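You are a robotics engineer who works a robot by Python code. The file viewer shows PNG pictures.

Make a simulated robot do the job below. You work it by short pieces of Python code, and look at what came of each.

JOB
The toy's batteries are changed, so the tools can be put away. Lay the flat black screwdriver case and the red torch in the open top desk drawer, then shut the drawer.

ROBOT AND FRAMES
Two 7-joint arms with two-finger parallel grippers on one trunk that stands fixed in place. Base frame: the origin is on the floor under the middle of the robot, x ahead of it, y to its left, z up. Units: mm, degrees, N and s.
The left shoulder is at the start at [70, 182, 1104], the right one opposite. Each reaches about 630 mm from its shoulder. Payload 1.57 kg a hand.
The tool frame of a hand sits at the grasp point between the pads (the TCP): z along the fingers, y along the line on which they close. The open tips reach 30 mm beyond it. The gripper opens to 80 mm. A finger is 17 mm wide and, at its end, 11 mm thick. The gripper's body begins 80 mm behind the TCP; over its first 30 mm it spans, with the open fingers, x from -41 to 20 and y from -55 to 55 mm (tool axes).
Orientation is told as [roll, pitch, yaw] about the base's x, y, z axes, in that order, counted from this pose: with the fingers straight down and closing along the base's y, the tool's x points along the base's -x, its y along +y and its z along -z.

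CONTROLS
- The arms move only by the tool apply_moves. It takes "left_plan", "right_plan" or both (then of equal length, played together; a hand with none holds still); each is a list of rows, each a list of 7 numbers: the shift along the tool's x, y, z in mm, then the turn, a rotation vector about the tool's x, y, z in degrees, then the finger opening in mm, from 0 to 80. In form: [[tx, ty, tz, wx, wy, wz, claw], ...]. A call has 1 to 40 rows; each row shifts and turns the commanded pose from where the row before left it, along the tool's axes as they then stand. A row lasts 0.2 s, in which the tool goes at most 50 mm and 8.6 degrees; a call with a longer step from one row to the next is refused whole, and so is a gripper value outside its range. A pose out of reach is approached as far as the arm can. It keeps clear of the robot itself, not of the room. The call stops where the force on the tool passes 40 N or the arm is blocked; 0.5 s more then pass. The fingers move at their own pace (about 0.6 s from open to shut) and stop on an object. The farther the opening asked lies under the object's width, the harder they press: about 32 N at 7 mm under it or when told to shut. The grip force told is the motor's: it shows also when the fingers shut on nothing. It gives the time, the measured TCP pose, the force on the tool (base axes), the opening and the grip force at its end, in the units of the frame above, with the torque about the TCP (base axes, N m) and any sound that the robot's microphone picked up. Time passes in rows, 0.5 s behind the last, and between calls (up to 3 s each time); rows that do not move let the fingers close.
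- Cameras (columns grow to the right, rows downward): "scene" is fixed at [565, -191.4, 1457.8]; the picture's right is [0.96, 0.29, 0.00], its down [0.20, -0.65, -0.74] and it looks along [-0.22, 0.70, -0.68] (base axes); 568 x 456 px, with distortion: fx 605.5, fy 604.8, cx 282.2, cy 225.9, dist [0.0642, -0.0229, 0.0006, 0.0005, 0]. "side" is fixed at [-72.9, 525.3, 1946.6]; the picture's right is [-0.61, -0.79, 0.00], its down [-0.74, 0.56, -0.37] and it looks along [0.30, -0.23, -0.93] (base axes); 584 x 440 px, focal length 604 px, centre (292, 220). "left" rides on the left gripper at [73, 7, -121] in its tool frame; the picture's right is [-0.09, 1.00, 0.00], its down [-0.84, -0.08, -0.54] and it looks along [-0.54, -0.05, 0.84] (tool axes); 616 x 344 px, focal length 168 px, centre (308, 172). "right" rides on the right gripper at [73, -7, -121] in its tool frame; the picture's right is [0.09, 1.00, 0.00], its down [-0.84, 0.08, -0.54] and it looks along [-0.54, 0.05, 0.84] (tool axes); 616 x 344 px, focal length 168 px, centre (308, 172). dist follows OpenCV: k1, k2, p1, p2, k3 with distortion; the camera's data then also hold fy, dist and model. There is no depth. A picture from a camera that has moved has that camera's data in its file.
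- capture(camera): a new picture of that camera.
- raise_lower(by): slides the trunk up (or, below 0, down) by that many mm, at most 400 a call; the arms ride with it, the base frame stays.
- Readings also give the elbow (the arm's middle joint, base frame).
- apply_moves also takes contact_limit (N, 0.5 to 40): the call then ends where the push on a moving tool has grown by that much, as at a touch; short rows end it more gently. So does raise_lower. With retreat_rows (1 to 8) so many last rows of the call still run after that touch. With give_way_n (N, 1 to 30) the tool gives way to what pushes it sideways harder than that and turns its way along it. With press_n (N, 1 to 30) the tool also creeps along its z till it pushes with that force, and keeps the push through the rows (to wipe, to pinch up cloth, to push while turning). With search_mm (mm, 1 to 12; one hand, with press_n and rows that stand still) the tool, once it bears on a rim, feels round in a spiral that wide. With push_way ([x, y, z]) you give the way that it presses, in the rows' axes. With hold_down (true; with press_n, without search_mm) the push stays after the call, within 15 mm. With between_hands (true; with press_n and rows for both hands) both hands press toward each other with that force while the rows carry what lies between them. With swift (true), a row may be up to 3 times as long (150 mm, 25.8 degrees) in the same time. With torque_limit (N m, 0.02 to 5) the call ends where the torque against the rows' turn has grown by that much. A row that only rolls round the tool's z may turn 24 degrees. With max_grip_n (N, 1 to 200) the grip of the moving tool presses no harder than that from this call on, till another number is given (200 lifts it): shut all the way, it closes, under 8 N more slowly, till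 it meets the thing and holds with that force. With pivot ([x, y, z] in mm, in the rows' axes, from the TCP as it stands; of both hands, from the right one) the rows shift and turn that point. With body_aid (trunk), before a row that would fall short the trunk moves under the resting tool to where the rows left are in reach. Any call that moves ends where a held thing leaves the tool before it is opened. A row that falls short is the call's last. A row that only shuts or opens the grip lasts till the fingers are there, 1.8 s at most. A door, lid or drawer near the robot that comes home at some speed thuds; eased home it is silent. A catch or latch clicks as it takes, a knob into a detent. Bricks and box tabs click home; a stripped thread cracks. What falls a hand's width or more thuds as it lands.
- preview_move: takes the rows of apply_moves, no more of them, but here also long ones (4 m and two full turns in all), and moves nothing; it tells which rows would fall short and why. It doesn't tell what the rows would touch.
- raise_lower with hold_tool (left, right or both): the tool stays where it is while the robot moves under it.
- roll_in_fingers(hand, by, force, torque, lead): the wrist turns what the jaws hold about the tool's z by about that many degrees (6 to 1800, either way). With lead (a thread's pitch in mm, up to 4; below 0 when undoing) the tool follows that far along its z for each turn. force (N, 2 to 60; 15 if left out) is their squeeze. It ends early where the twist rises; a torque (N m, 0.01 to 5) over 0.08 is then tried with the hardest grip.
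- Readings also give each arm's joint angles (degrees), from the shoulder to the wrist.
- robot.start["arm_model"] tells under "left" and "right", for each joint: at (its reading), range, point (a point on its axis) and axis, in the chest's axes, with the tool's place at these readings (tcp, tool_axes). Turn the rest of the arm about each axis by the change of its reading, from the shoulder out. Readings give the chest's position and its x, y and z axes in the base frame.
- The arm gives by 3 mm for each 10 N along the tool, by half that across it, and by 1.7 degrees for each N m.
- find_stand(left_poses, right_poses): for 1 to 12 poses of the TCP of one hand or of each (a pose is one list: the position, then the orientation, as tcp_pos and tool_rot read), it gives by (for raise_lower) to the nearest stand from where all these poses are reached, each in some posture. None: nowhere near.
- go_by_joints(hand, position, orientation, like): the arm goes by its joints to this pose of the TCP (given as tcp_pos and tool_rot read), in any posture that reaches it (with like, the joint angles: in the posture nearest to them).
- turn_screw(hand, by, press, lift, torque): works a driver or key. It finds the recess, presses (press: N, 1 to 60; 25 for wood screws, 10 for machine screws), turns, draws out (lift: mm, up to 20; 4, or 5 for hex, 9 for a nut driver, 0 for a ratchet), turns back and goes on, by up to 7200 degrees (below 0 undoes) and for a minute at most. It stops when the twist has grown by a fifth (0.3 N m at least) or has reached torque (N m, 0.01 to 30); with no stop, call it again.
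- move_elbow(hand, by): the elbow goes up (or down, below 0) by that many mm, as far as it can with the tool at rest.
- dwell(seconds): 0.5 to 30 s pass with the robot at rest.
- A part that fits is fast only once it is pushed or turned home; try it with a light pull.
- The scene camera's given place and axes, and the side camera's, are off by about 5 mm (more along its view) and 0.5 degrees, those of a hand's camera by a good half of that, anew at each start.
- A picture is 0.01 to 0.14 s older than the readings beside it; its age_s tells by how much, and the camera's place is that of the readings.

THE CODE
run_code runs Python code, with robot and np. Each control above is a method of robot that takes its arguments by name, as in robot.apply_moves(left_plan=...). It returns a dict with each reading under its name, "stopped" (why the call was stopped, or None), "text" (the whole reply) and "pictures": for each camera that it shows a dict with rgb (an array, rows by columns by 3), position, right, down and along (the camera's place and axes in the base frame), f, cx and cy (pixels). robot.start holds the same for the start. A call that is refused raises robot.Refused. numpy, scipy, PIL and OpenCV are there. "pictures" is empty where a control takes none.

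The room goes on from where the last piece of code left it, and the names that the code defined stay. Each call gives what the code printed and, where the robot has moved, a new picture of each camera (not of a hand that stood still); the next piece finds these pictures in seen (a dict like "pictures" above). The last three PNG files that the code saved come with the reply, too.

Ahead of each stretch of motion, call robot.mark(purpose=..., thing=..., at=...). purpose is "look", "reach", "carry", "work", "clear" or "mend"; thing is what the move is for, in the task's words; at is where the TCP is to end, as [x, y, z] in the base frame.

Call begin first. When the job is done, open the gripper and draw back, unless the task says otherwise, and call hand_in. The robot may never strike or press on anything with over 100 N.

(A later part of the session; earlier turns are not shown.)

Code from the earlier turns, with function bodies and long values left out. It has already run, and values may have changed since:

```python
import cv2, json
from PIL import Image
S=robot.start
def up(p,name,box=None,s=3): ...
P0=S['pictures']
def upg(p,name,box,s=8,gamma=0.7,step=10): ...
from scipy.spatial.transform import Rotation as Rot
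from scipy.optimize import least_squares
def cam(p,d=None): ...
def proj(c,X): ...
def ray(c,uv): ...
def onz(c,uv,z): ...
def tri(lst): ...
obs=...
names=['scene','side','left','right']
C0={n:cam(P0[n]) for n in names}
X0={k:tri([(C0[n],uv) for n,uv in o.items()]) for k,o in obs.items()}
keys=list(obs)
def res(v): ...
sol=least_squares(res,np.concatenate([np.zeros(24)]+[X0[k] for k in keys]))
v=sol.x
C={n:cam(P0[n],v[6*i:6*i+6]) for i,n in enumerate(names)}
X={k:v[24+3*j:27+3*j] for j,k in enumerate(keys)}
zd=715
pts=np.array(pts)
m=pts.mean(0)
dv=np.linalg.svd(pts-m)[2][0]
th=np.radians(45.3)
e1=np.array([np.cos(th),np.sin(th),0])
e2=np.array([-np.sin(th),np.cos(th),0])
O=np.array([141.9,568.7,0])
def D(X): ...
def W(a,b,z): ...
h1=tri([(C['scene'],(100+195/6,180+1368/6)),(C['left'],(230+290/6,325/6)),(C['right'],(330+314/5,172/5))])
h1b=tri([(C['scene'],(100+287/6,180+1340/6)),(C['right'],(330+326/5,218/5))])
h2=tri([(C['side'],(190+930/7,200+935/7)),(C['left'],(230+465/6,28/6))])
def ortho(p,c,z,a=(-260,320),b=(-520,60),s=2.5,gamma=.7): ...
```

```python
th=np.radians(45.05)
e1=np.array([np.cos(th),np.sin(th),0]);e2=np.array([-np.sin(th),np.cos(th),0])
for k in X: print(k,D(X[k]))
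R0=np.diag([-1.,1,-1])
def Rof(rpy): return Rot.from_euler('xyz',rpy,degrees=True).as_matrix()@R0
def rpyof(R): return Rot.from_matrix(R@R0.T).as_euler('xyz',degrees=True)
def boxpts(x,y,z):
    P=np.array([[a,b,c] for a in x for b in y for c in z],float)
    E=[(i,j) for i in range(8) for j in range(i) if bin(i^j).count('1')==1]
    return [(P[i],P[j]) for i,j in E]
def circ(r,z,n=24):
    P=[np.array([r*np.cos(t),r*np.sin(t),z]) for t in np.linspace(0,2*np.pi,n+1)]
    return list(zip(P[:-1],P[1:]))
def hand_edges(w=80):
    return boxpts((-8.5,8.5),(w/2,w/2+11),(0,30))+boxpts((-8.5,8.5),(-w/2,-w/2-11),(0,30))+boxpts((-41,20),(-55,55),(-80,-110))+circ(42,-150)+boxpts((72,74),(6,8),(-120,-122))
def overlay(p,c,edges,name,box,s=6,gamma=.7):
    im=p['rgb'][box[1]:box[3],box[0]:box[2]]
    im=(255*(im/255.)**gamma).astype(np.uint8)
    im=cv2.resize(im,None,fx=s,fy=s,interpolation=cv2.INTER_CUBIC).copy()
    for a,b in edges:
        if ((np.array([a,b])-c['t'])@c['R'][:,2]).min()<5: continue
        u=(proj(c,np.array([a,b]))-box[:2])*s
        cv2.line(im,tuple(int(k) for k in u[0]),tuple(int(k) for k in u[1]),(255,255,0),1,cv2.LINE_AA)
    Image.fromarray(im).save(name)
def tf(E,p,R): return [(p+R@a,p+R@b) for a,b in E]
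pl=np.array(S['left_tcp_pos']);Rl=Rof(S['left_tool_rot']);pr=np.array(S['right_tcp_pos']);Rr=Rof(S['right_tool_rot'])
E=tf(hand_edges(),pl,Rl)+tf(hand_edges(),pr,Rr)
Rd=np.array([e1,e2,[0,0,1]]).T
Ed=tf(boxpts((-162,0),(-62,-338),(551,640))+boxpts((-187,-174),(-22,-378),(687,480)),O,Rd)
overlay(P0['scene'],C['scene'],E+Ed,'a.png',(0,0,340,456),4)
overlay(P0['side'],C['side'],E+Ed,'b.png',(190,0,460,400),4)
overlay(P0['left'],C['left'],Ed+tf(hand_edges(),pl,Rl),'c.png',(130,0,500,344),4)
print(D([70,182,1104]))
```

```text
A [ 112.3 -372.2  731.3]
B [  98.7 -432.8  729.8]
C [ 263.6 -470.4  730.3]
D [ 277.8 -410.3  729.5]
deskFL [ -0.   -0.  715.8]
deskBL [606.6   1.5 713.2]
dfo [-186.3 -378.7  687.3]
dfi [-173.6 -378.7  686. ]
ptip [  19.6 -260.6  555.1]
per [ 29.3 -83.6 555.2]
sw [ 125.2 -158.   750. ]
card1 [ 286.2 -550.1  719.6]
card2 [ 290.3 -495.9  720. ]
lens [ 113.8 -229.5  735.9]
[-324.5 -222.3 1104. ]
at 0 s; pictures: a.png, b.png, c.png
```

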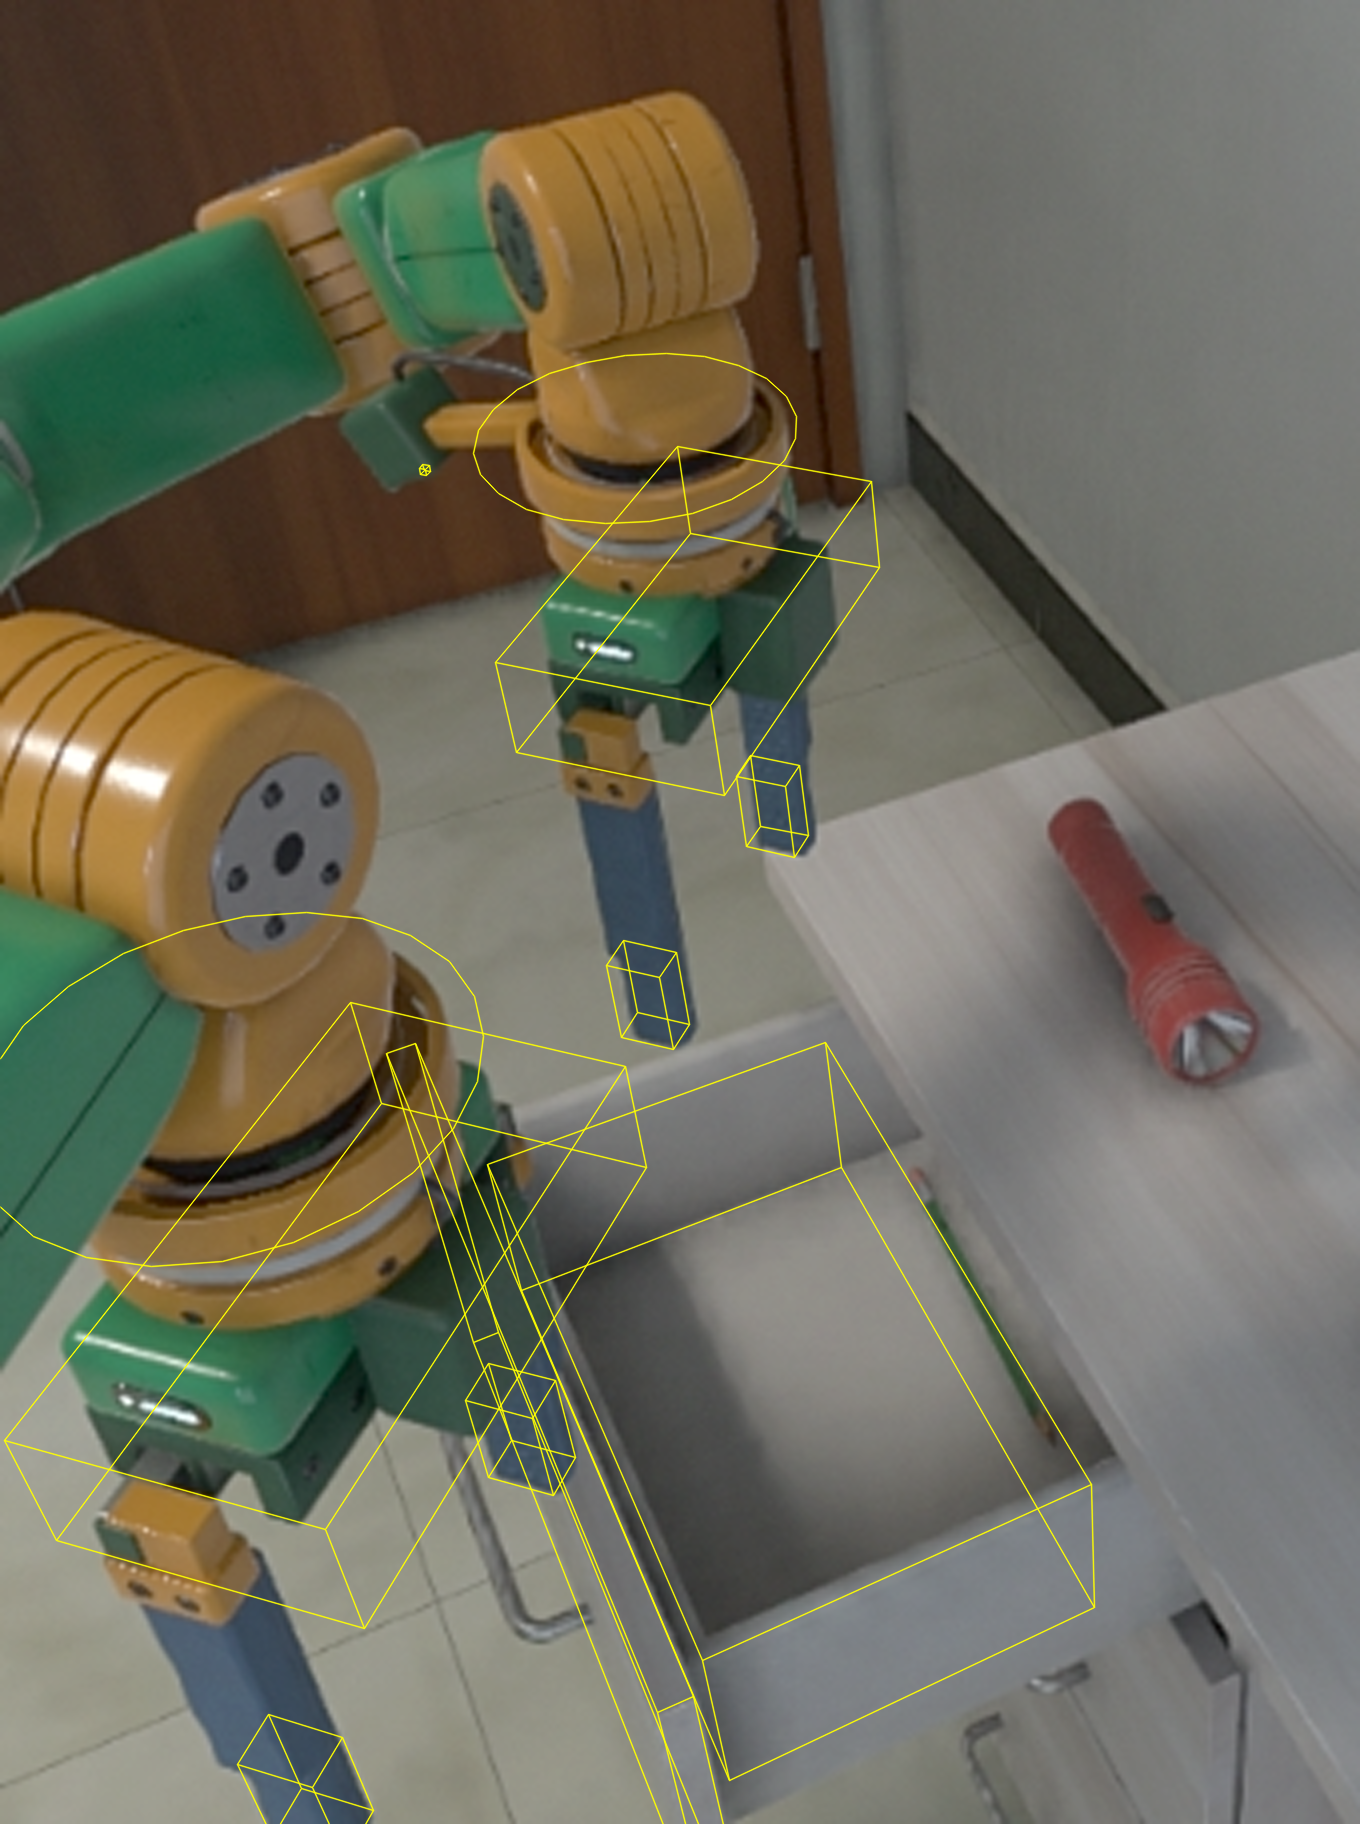

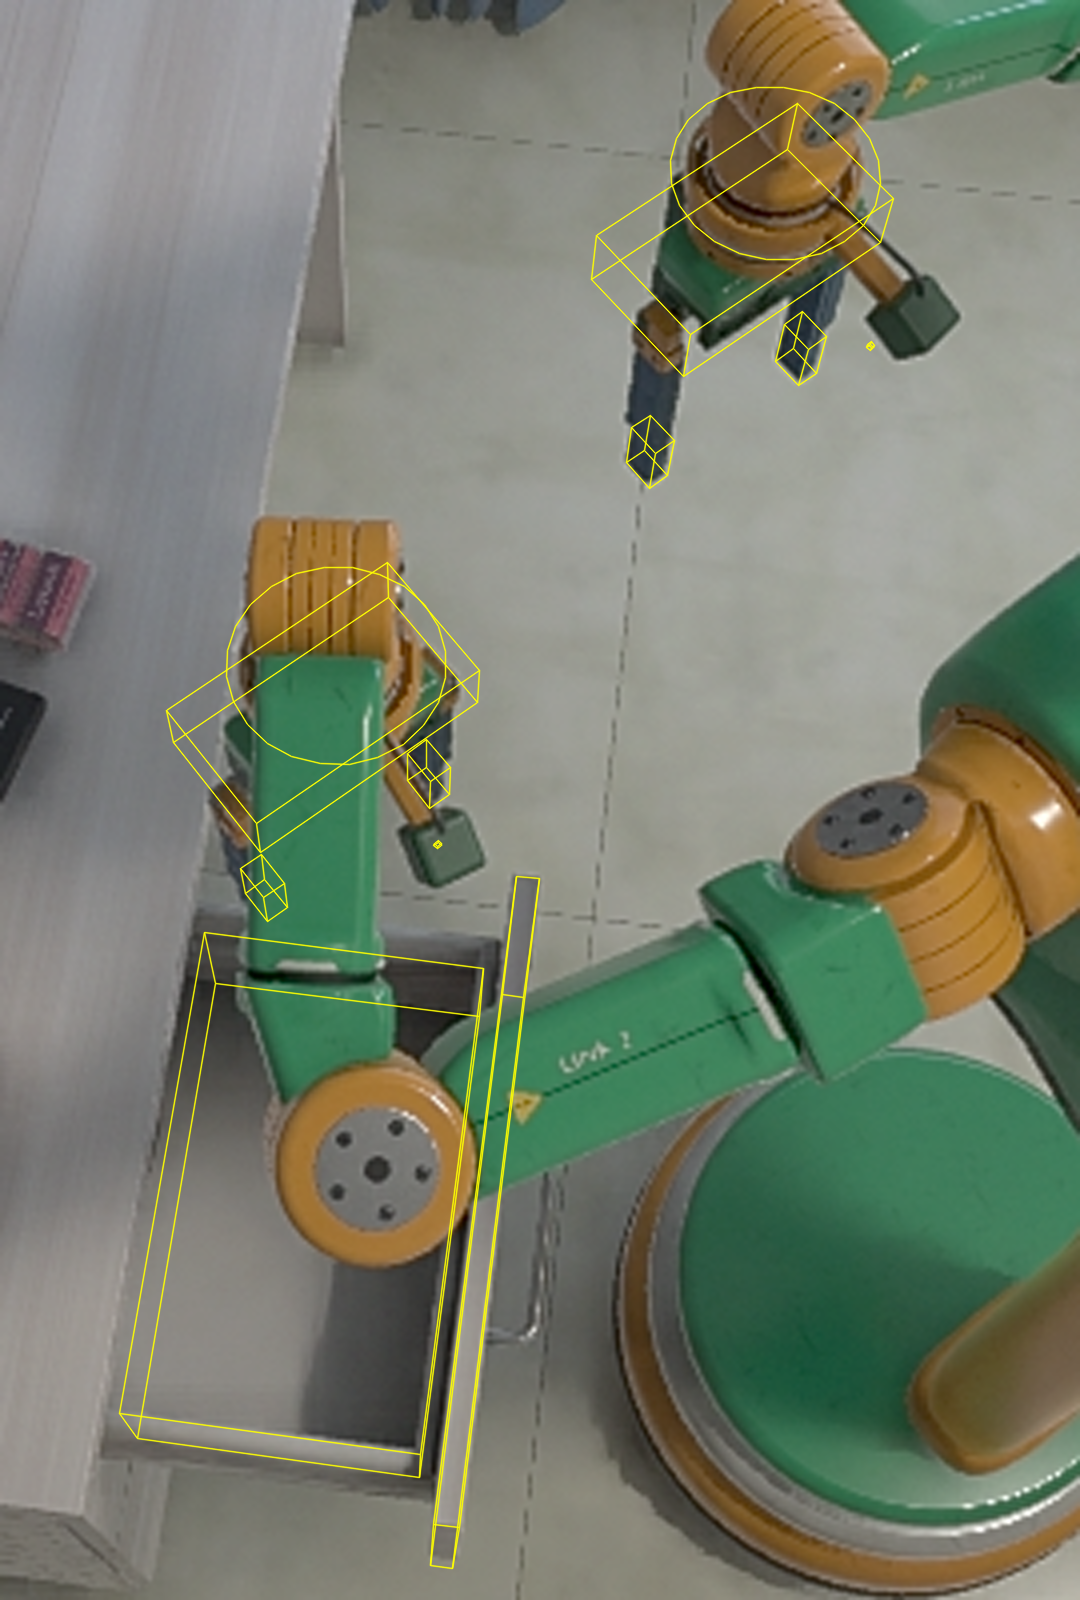

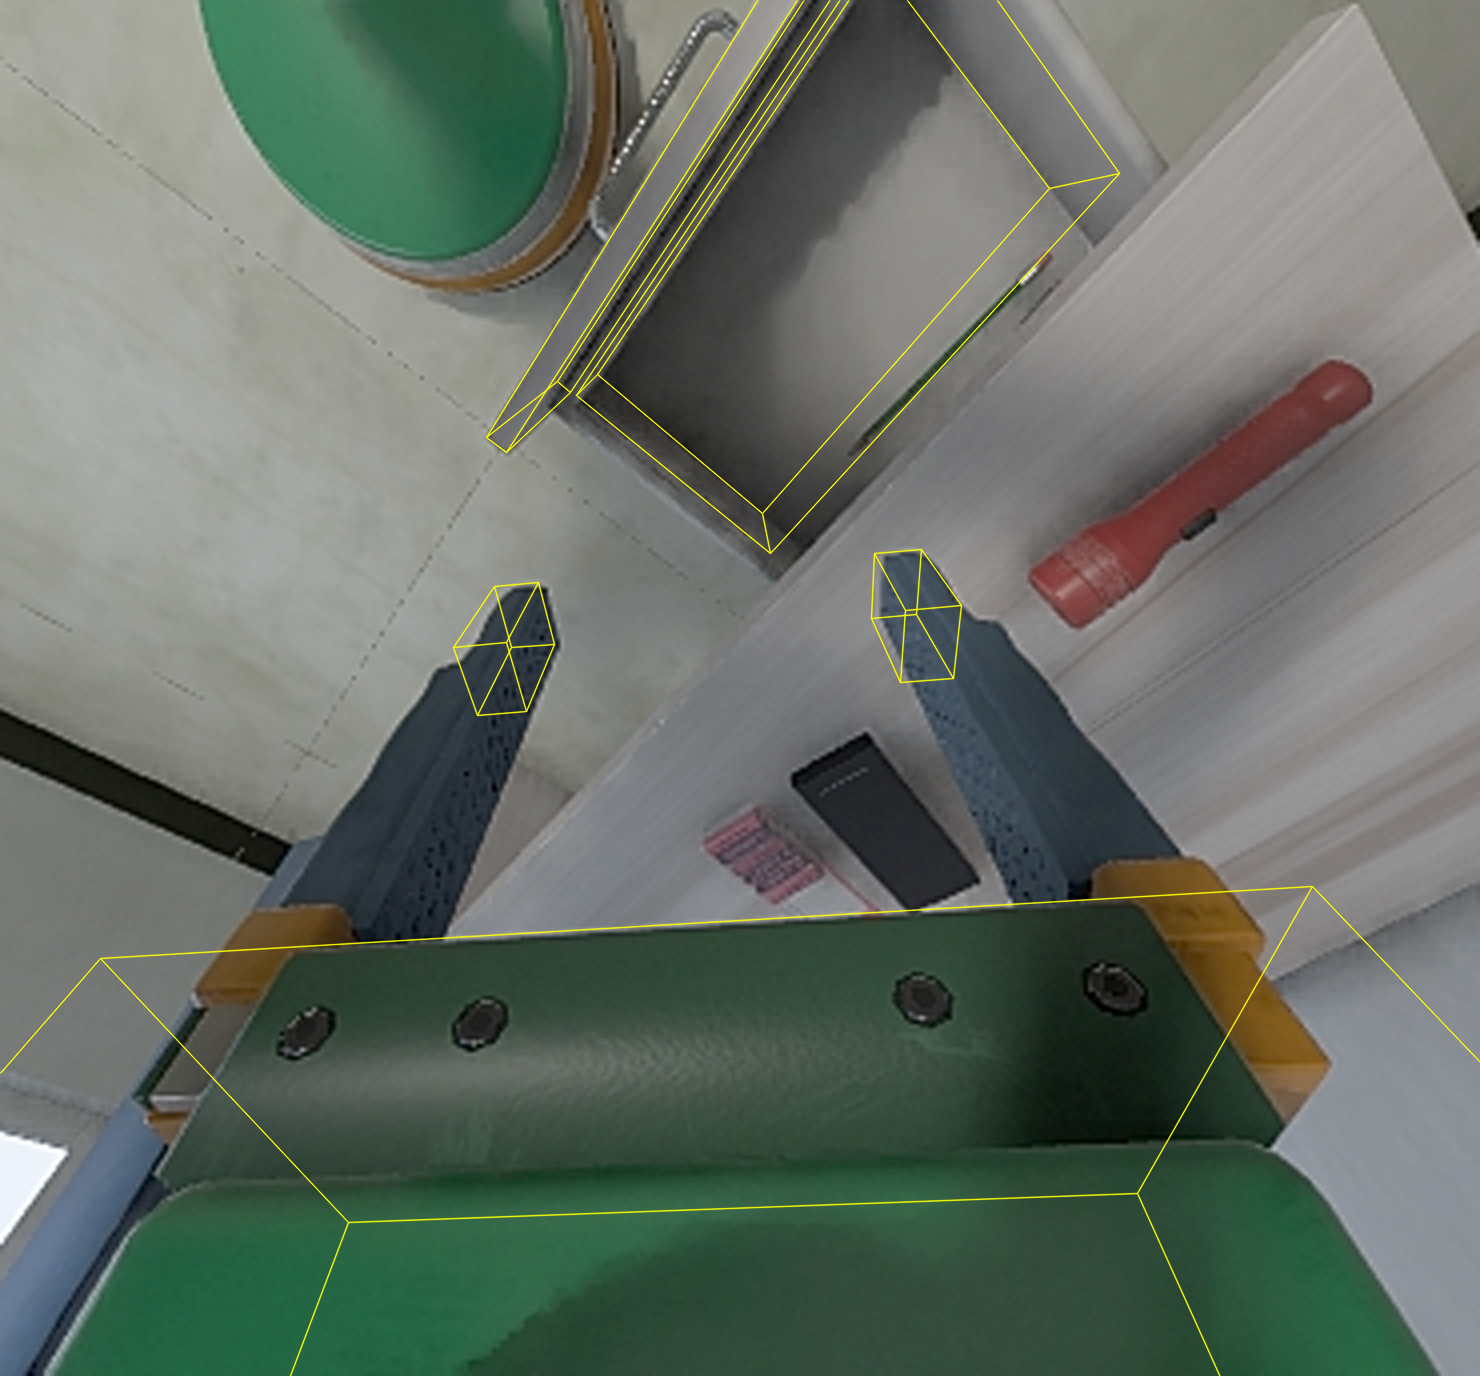

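```python
def camedges(sgn=1,h=12.5,d=(0,-23)):
    Rc=np.array([[-.093*sgn,.9957,0],[-.838,-.078*sgn,-.54],[-.537,-.05*sgn,.842]]).T
    return tf(boxpts((-h,h),(-h,h),d),np.array([73,7*sgn,-121]),Rc)
E=tf(camedges(1,11,(0,-22)),pl,Rl)+tf(camedges(-1,11,(0,-22)),pr,Rr)
overlay(P0['scene'],C['scene'],E,'t1.png',(70,75,150,135),10)
overlay(P0['side'],C['side'],E,'t2.png',(375,45,455,105),10)
overlay(P0['side'],C['side'],E,'t3.png',(260,175,340,235),10)
Image.fromarray(np.vstack([np.array(Image.open(f't{i}.png')) for i in (1,2,3)])).save('a.png')
# drawer wall lines: intersect planes of rays in the (b,z) section
def sect(lst,i=1):
    A=[];B=[]
    for n,uv in lst:
        c=C[n];o=D(c['t']);d=Rd.T@ray(c,uv)
        nn=np.array([d[2],-d[i]]);nn/=np.linalg.norm(nn);A.append(nn);B.append(nn@o[[i,2]])
    x=np.linalg.lstsq(np.array(A),np.array(B),rcond=None)[0];return x,np.array(A)@x-B
print('left wall foot',sect([('scene',(100+700/6,180+655/6)),('left',(230+940/6,245/6)),('right',(330+790/5,290/5))]))
print('left wall top',sect([('scene',(100+300/6,180+555/6)),('left',(230+1040/6,135/6)),('right',(330+1000/5,150/5)),('side',(190+450/7,200+1130/7))]))
print('right wall foot',sect([('left',(230+470/6,715/6)),('side',(190+380/7,200+320/7))]))
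print('right wall top',sect([('scene',(100+750/6,180+1262/6)),('left',(230+420/6,755/6)),('side',(190+750/7,200+240/7))]))
for z in (548,551):
    print(z,D(onz(C['left'],(230+470/6,715/6),z)),D(onz(C['side'],(190+380/7,200+320/7),z)))
for z in (640,655,665):
    print('inner front',z,D(onz(C['left'],(230+500/6,268/6),z)),D(onz(C['side'],(190+742/7,200+1000/7),z)),D(onz(C['scene'],(100+400/6,180+1240/6),z)),'| left wall inner',D(onz(C['side'],(190+600/7,200+1118/7),z)))
Ed=tf(boxpts((-160,0),(-62,-338),(550,665)),O,Rd)
overlay(P0['right'],C['right'],Ed,'b.png',(330,0,560,160),6)
overlay(P0['left'],C['left'],Ed,'c.png',(240,0,440,160),7)
```

```text
left wall foot (array([-64.9, 555.1]), array([ 0.2,  0.1, -0.3]))
left wall top (array([-54.4, 652.4]), array([ 0.6, -2. ,  0.7,  0.9]))
right wall foot (array([-344.6,  532.1]), array([0., 0.]))
right wall top (array([-345.4,  658.4]), array([-0. ,  0.4, -0.4]))
548 [ -48.9 -341.3  548. ] [  -0.4 -339.4  548. ]
551 [ -49.5 -340.7  551. ] [  -0.8 -338.4  551. ]
inner front 640 [-156.9 -194.4  640. ] [-158.1 -105.9  640. ] [-157.6 -285.8  640. ] | left wall inner [-120.   -64.8  640. ]
inner front 655 [-156.4 -195.5  655. ] [-158.4 -103.3  655. ] [-159.2 -295.9  655. ] | left wall inner [-120.7  -62.6  655. ]
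inner front 665 [-156.1 -196.3  665. ] [-158.6 -101.5  665. ] [-160.2 -302.6  665. ] | left wall inner [-121.2  -61.2  665. ]
at 0 s; pictures: a.png, b.png, c.png
```

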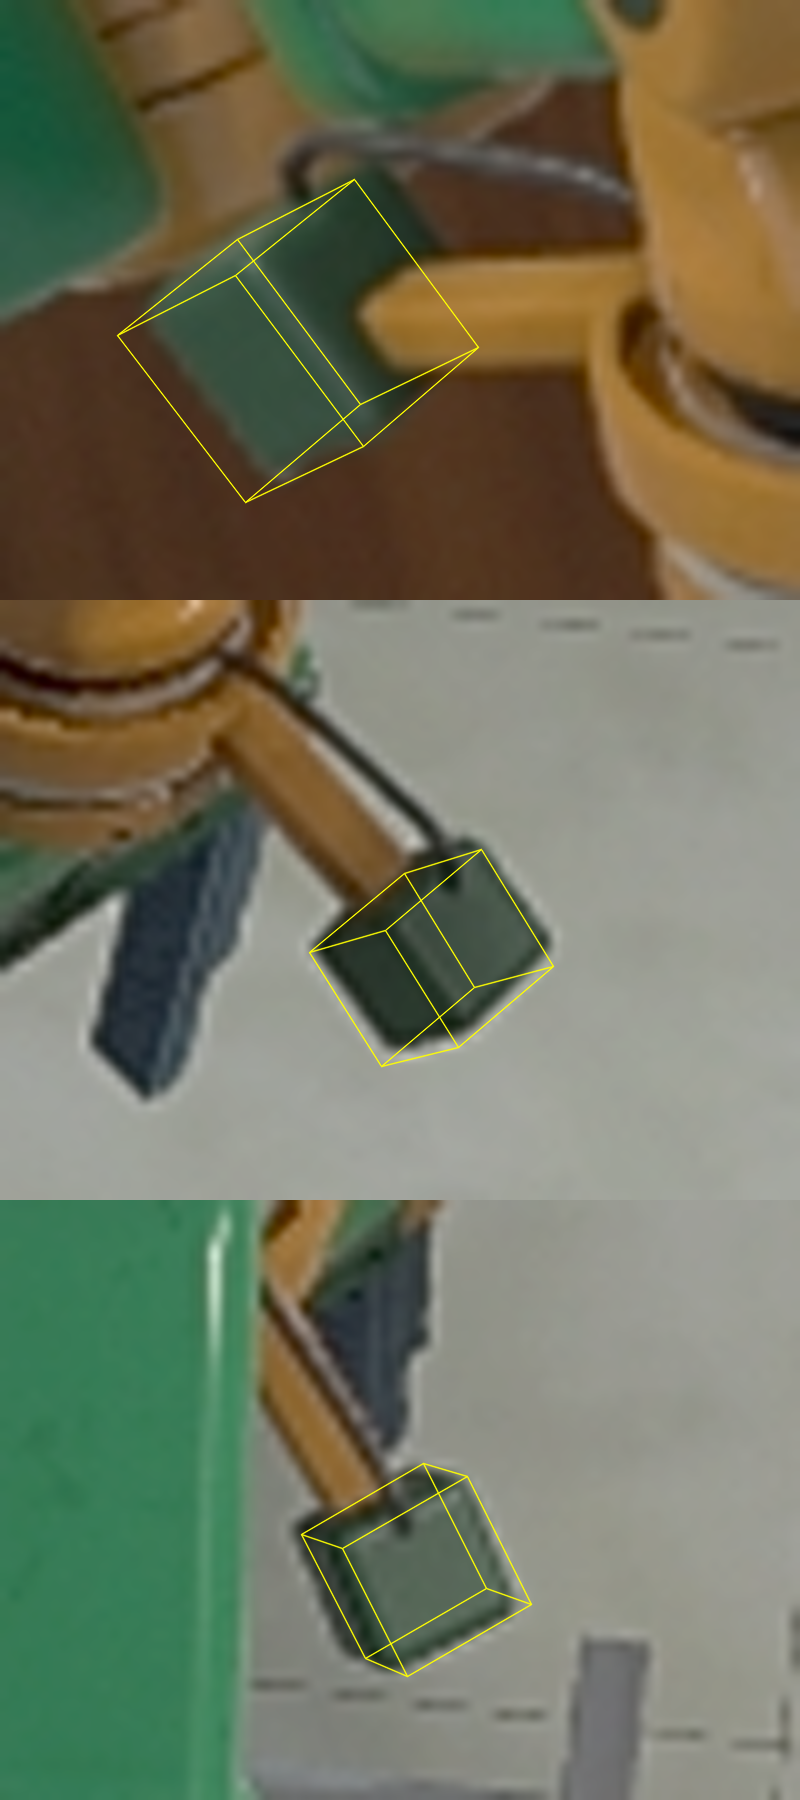

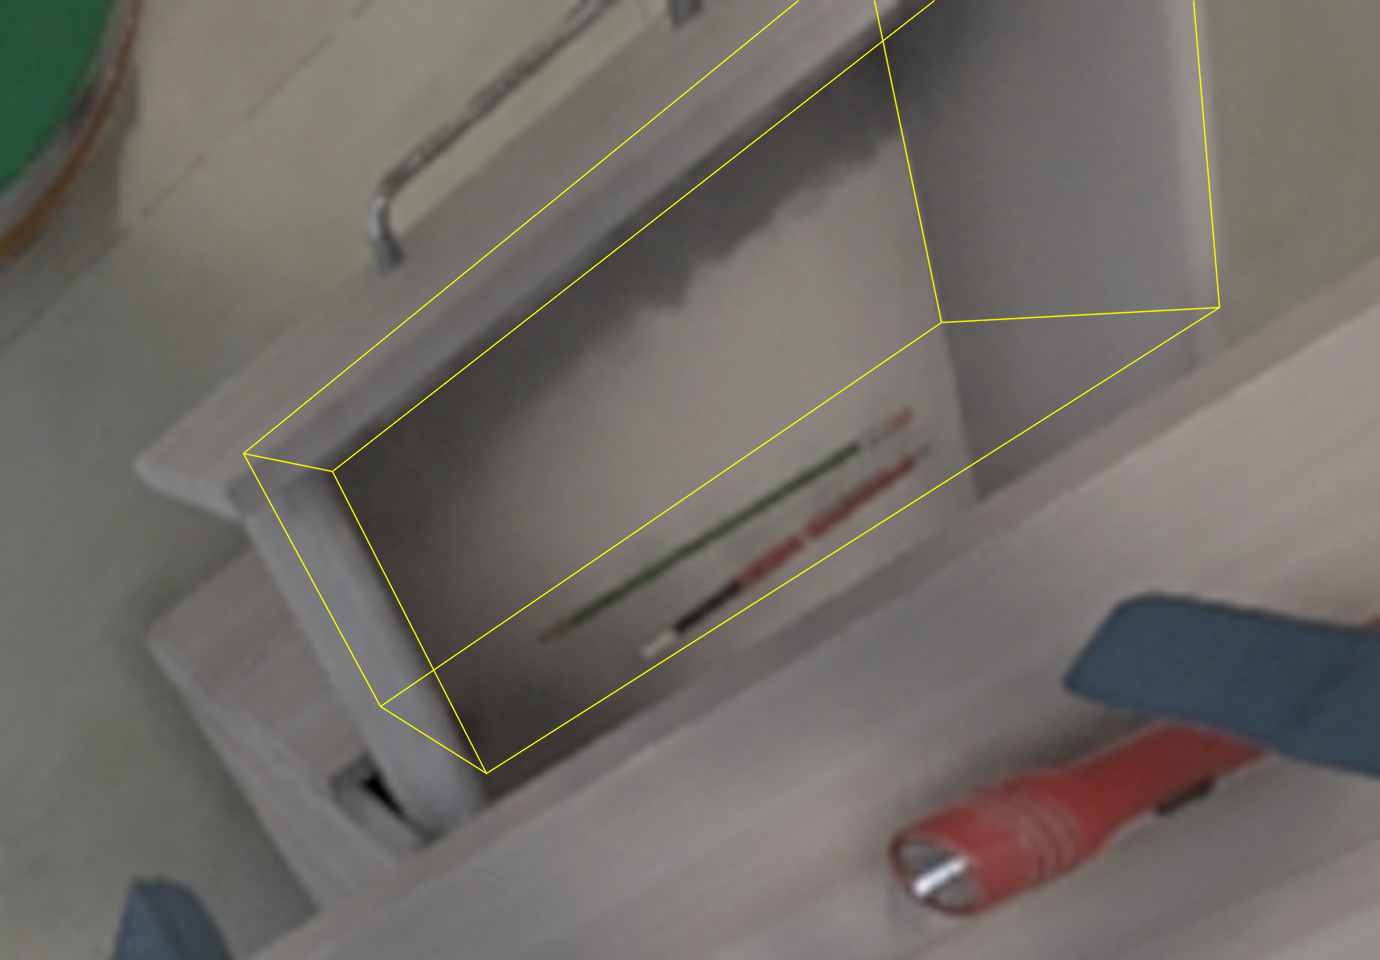

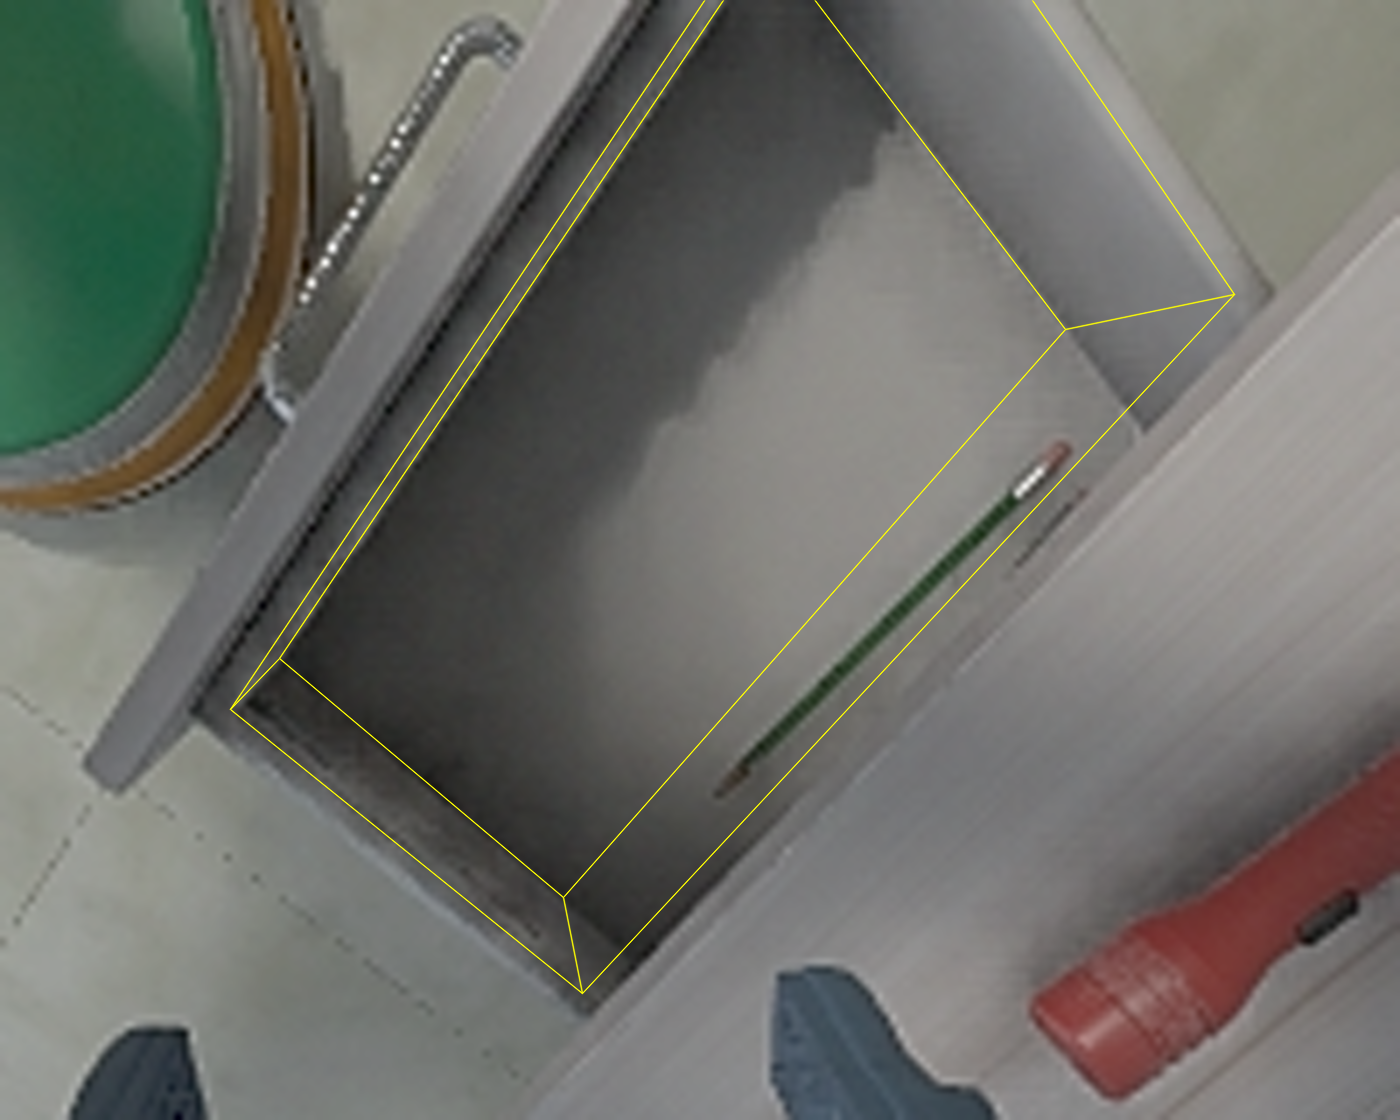

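```python
from scipy.spatial.transform import Slerp
from scipy.interpolate import PchipInterpolator
cN=(X['A']+X['B'])/2;cF=(X['C']+X['D'])/2
cu=cF-cN;cu[2]=0;cL=np.linalg.norm(cu);cu/=cL;cyaw=np.degrees(np.arctan2(cu[1],cu[0]));print(cN,cL,cyaw)
def rows_from(poses,p,R):
    rows=[]
    for (p2,R2,w) in poses:
        rows.append([float(x) for x in list(R.T@(p2-p))+list(Rot.from_matrix(R.T@R2).as_rotvec(degrees=True))+[w]]);p,R=p2,R2
    return rows
def path(wps,v=36,om=7.0,ease=2):
    # wps: (pos, rpy, opening); smooth curve through them, eased at both ends
    Q=np.array([list(p)+list(r)+[w] for p,r,w in wps],float)
    def cost(a,b): return max(np.linalg.norm(a[:3]-b[:3])/v,np.degrees(Rot.from_matrix(Rof(a[3:6]).T@Rof(b[3:6])).magnitude())/om,1e-6)
    s=np.r_[0,np.cumsum([cost(a,b) for a,b in zip(Q[:-1],Q[1:])])]
    f=PchipInterpolator(s,Q);ss=np.linspace(0,s[-1],300);q=f(ss)
    L=np.r_[0,np.cumsum([cost(a,b) for a,b in zip(q[:-1],q[1:])])]
    n=1
    while True:
        w=np.array([min(1,(i+1)/(ease+1),(n-i)/(ease+1)) for i in range(n)])
        if w.sum()>=L[-1]: break
        n+=1
    q=f(np.interp(np.cumsum(w)/w.sum()*L[-1],L,ss))
    return [(a[:3],Rof(a[3:6]),float(np.clip(a[6],0,80))) for a in q]
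def casegrasp(s,t,clear=2.5):
    tr=np.radians(t)
    z=zd+clear+8.5*np.sin(tr)+30*np.cos(tr)
    p=cN+(s-22*np.sin(tr))*cu;p[2]=z
    return p,[0,-t,cyaw]
dz=165
for s,t in [(85,36),(90,38),(95,40),(95,42),(98,42),(100,44)]:
    p,r=casegrasp(s,t)
    ps=path([(pl,S['left_tool_rot'],80),(p+[0,0,dz+50]-cu*20,r,76),(p+[0,0,dz],r,76)])
    out=robot.preview_move(left_plan=rows_from(ps,pl,Rl))
    print(s,t,p,Rof(r)[:,2]*100,np.linalg.norm(p-210*Rof(r)[:,2]-[70,181.2,1104-dz]),len(ps),out['text'])
```

```text
[501.3 359.  730.5] 169.53987536593655 32.12661809797398
85 36 [562.3 397.3 746.8] [ 49.8  31.3 -80.9] 416.5355143526079 12 every row is in reach
90 38 [566.  399.7 746.4] [ 52.1  32.7 -78.8] 415.3832281284894 12 every row is in reach
95 40 [569.7 402.  745.9] [ 54.4  34.2 -76.6] 414.47729770832376 12 every row is in reach
95 42 [569.2 401.7 745.5] [ 56.7  35.6 -74.3] 408.9469556635915 13 every row is in reach
98 42 [571.8 403.3 745.5] [ 56.7  35.6 -74.3] 411.8784365688148 13 every row is in reach
100 44 [573.  404.1 745. ] [ 58.8  36.9 -71.9] 408.58697989086727 13 every row is in reach
at 0 s; pictures: scene, side
```

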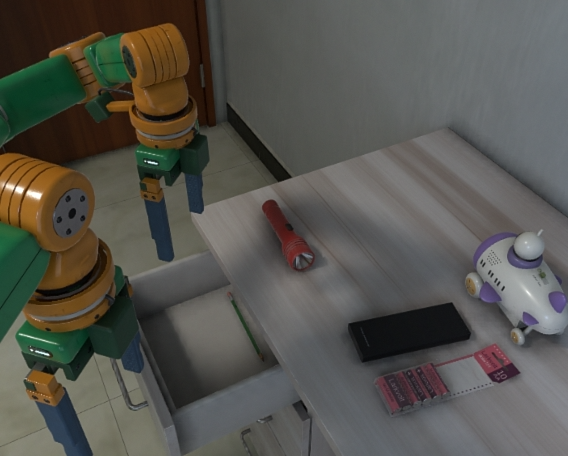

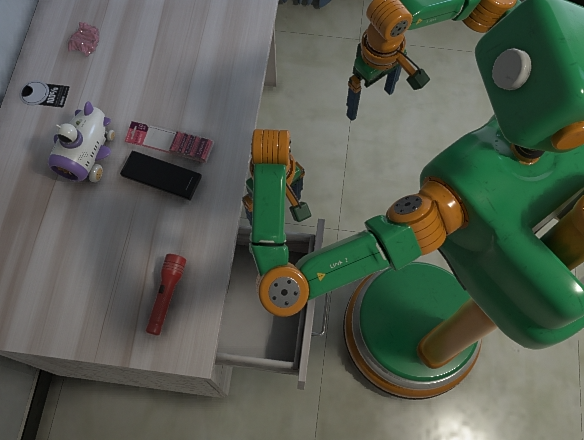

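```python
T=41.5
gp,gr=casegrasp(96,T)
up_=np.array([0,0,1.])
seq=[(gp+50*up_-20*cu,gr),(gp,gr),(gp+55*up_-40*cu,gr),(W(-95,-236,790),[0,-T,-45]),(W(-95,-236,680),[0,-T,-45]),(W(-98,-236,582),[0,-T,-45]),(W(-95,-236,790),[0,-T,-45]),
 (W(105,-135,800),[15,0,-50.3]),(W(119,-135,752),[15,0,-50.3]),(W(100,-135,810),[15,0,-50.3]),(W(-55,-150,780),[15,0,-45]),(W(-40,-150,588),[15,0,-45]),(W(-60,-150,640),[15,0,-45])]
ps=[(p+dz*up_,Rof(r),76) for p,r in seq]
print(robot.preview_move(left_plan=rows_from(ps,pl,Rl))['text'])
for p,r in seq: print(p,r,np.linalg.norm(p-210*Rof(r)[:,2]-[70,181.2,1104-dz]).round())
print(robot.find_stand(left_poses=[[float(x) for x in list(p)+list(r)] for p,r in seq[:12]])['text'])
```

```text
every row is in reach
[553.3 391.7 795.6] [0, -41.5, np.float64(32.12661809797398)] 390.0
[570.2 402.3 745.6] [0, -41.5, np.float64(32.12661809797398)] 411.0
[536.3 381.  800.6] [0, -41.5, np.float64(32.12661809797398)] 371.0
[241.8 334.7 790. ] [0, -41.5, -45] 263.0
[241.8 334.7 680. ] [0, -41.5, -45] 281.0
[239.7 332.6 582. ] [0, -41.5, -45] 328.0
[241.8 334.7 790. ] [0, -41.5, -45] 263.0
[311.6 547.6 800. ] [15, 0, -50.3] 392.0
[321.5 557.5 752. ] [15, 0, -50.3] 401.0
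[308.1 544.1 810. ] [15, 0, -50.3] 389.0
[209.2 423.8 780. ] [15, 0, -45] 232.0
[219.8 434.4 588. ] [15, 0, -45] 284.0
[205.7 420.3 640. ] [15, 0, -45] 243.0
by: None
at 0 s; pictures: scene, side
```

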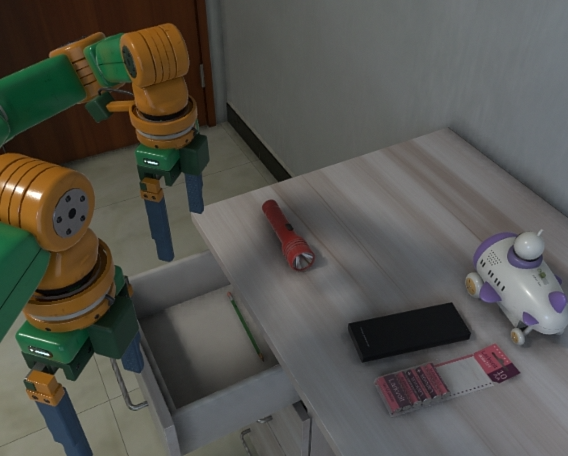

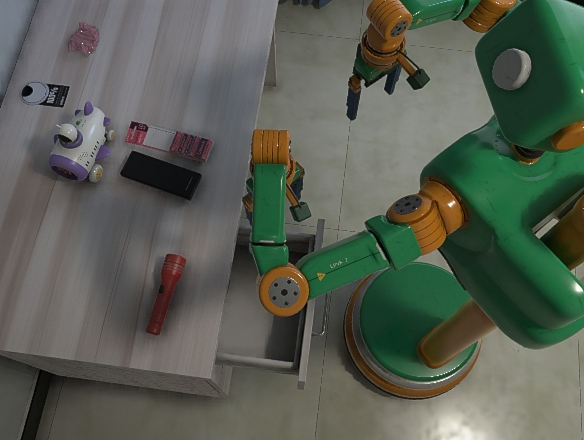

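```python
for p,r in seq:
    print(p,robot.find_stand(left_poses=[[float(x) for x in list(p)+list(r)]])['text'])
```

```text
[553.3 391.7 795.6] by: -100.0
[570.2 402.3 745.6] by: None
[536.3 381.  800.6] by: -100.0
[241.8 334.7 790. ] by: 0.0
[241.8 334.7 680. ] by: -100.0
[239.7 332.6 582. ] by: -200.0
[241.8 334.7 790. ] by: 0.0
[311.6 547.6 800. ] by: -100.0
[321.5 557.5 752. ] by: None
[308.1 544.1 810. ] by: -100.0
[209.2 423.8 780. ] by: 0.0
[219.8 434.4 588. ] by: -100.0
[205.7 420.3 640. ] by: -100.0
at 0 s; pictures: scene, side
```

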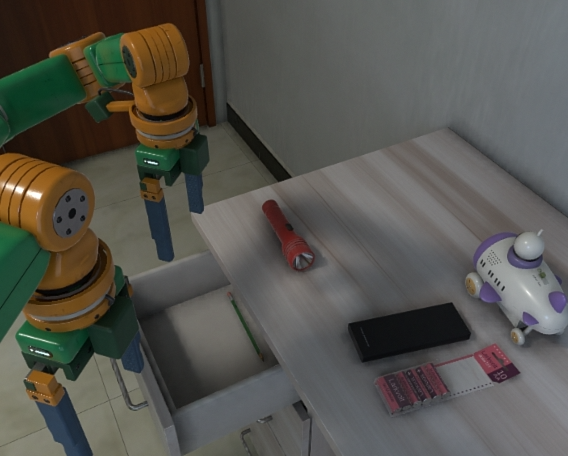

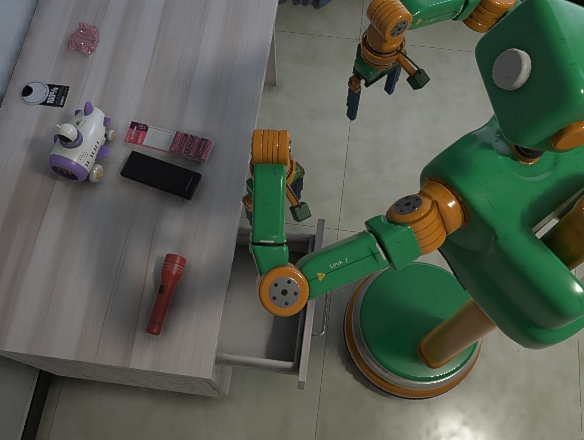

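```python
def L(x): return [float(k) for k in x]
pre=gp+42*up_-14*cu
robot.mark(purpose='reach',thing='flat black screwdriver case',at=L(gp))
o=robot.raise_lower(by=-165);print(o['text'])
Pd=robot.capture(camera='left')['pictures']['left']
cur=[np.array(o['left_tcp_pos']),np.array(o['left_tool_rot']),80]
def go(wps,v=36,om=7.0,ease=2,check=True,**kw):
    global cur,o
    ps=path([tuple(cur)]+wps,v,om,ease)
    rows=rows_from(ps,cur[0],Rof(cur[1]))
    if check:
        t=robot.preview_move(left_plan=rows)['text']
        if 'every row is in reach' not in t: print('NOT RUN:',t);return None
    o=robot.apply_moves(left_plan=rows,**kw)
    if o['stopped']: cur=[np.array(o['left_tcp_pos']),np.array(o['left_tool_rot']),wps[-1][2]]
    else: cur=[np.array(wps[-1][0],float),np.array(wps[-1][1],float),wps[-1][2]]
    print(len(rows),'rows; aim',wps[-1][0],np.array(wps[-1][1]),'stopped:',o['stopped'],'desk frame',D(o['left_tcp_pos']))
    print('\n'.join(l for l in o['text'].split('\n') if not l.startswith('right_')))
    return o
if not o['stopped']: go([(pre,gr,76)])
```

```text
clock: 2.6
left_tcp_pos: [273.4, 298.4, 802.2]
left_tool_rot: [-0.1, 0.1, -0.1]
left_ft_force: [-0.2, -0.5, -0.2]
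left_wrist_torque: [-0.05, 0.04, 0.01]
left_width: 79.7
left_grip_force: 0.1
left_joint angles: [50.7, 80.4, -25.3, 121.8, 98.7, -115.0, 39.8]
left_elbow: [119.9, 395.7, 923.2]
right_tcp_pos: [327.6, 37.9, 838.5]
right_tool_rot: [-0.1, 0.1, 0.1]
right_ft_force: [0.1, -0.4, 0.5]
right_wrist_torque: [0.03, 0.01, 0.03]
right_width: 79.8
right_grip_force: 0.0
right_joint angles: [100.2, -2.3, -72.8, 78.9, -82.9, 108.3, -96.2]
right_elbow: [283.5, -152.3, 986.0]
trunk travel left (down, up): [-577.0, 363.0]
chest position: [1.7, 0.8, 938.3]
chest axes: [[1.0, 0.0, -0.0021], [0.0, 1.0, -0.0018], [0.0021, 0.0018, 1.0]]
11 rows; aim [558.4 394.9 787.6] [  0.  -41.5  32.1] stopped: None desk frame [ 172.3 -416.4  788. ]
clock: 5.4
left_tcp_pos: [558.3, 396.5, 788.0]
left_tool_rot: [-0.1, -41.3, 32.1]
left_ft_force: [0.2, 1.1, 0.0]
left_wrist_torque: [-0.02, 0.02, 0.02]
left_width: 76.8
left_grip_force: 0.0
left_joint angles: [70.9, 40.7, -42.9, 55.4, 33.6, -73.5, 35.1]
left_elbow: [241.3, 313.8, 897.2]
left joints allow a turn about the tool's z of: [220.0, -180.0]
trunk travel left (down, up): [-577.0, 363.0]
chest position: [3.3, 2.4, 939.8]
chest axes: [[1.0, 0.0, -0.0031], [0.0, 1.0, -0.0018], [0.0031, 0.0018, 1.0]]
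at 5 s; pictures: scene, right, left, side
```

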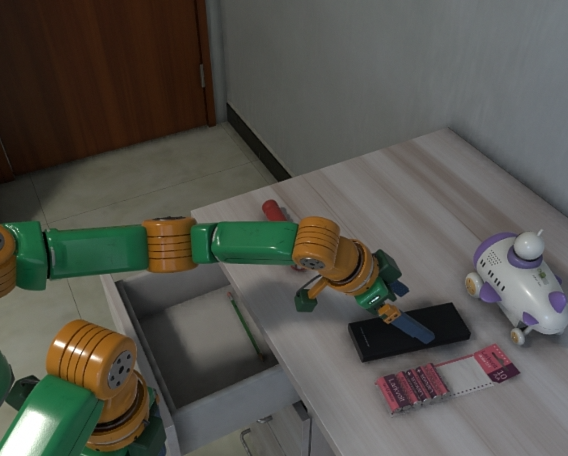

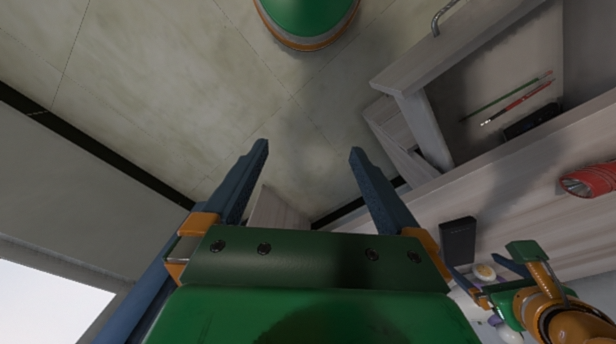

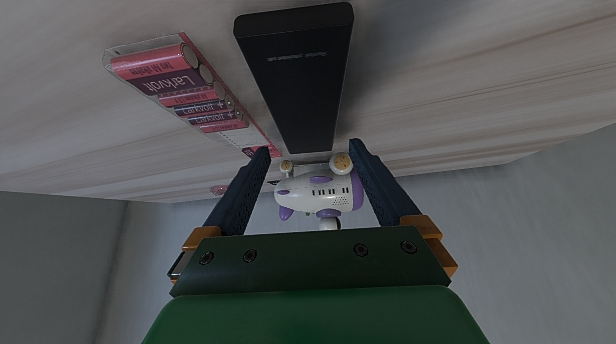

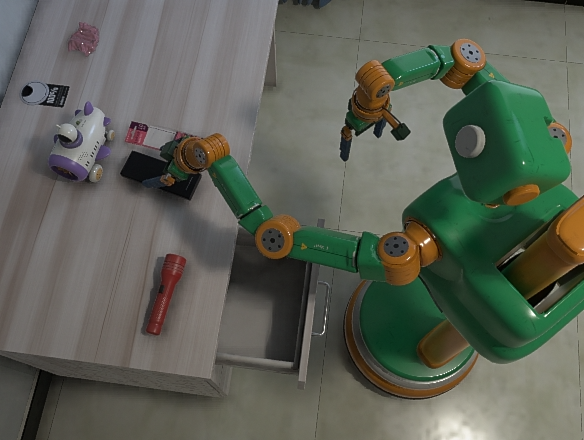

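```python
P1=dict(seen);o1=o
dL=v[12:18].copy() if isinstance(v,np.ndarray) else None
cl=cam(P1['left'],dL)
cv_=np.array([-cu[1],cu[0],0]);Rc_=np.array([cu,cv_,up_]).T
Ec=tf(boxpts((0,cL),(-31,31),(715,730.3)),np.array([cN[0],cN[1],0]),Rc_)
p1=np.array(o['left_tcp_pos']);R1=Rof(o['left_tool_rot'])
overlay(P1['left'],cl,Ec+tf(hand_edges(76.8)[:24],p1,R1),'a.png',(200,0,400,180),8,.55)
upg(P1['left'],'b.png',(200,0,400,180),8,.55)
Ed=tf(boxpts((-157,0),(-63,-338),(551,657))+boxpts((-187,-174),(-22,-378),(687,686))+boxpts((0,1),(0,-400),(715,690)),O,Rd)
def seg(E,n=12): return [(a+(b-a)*i/n,a+(b-a)*(i+1)/n) for a,b in E for i in range(n)]
overlay(Pd,cam(Pd,dL),seg(Ed),'c.png',(0,0,616,344),3)
```

```text
at 5 s; pictures: a.png, b.png, c.png
```

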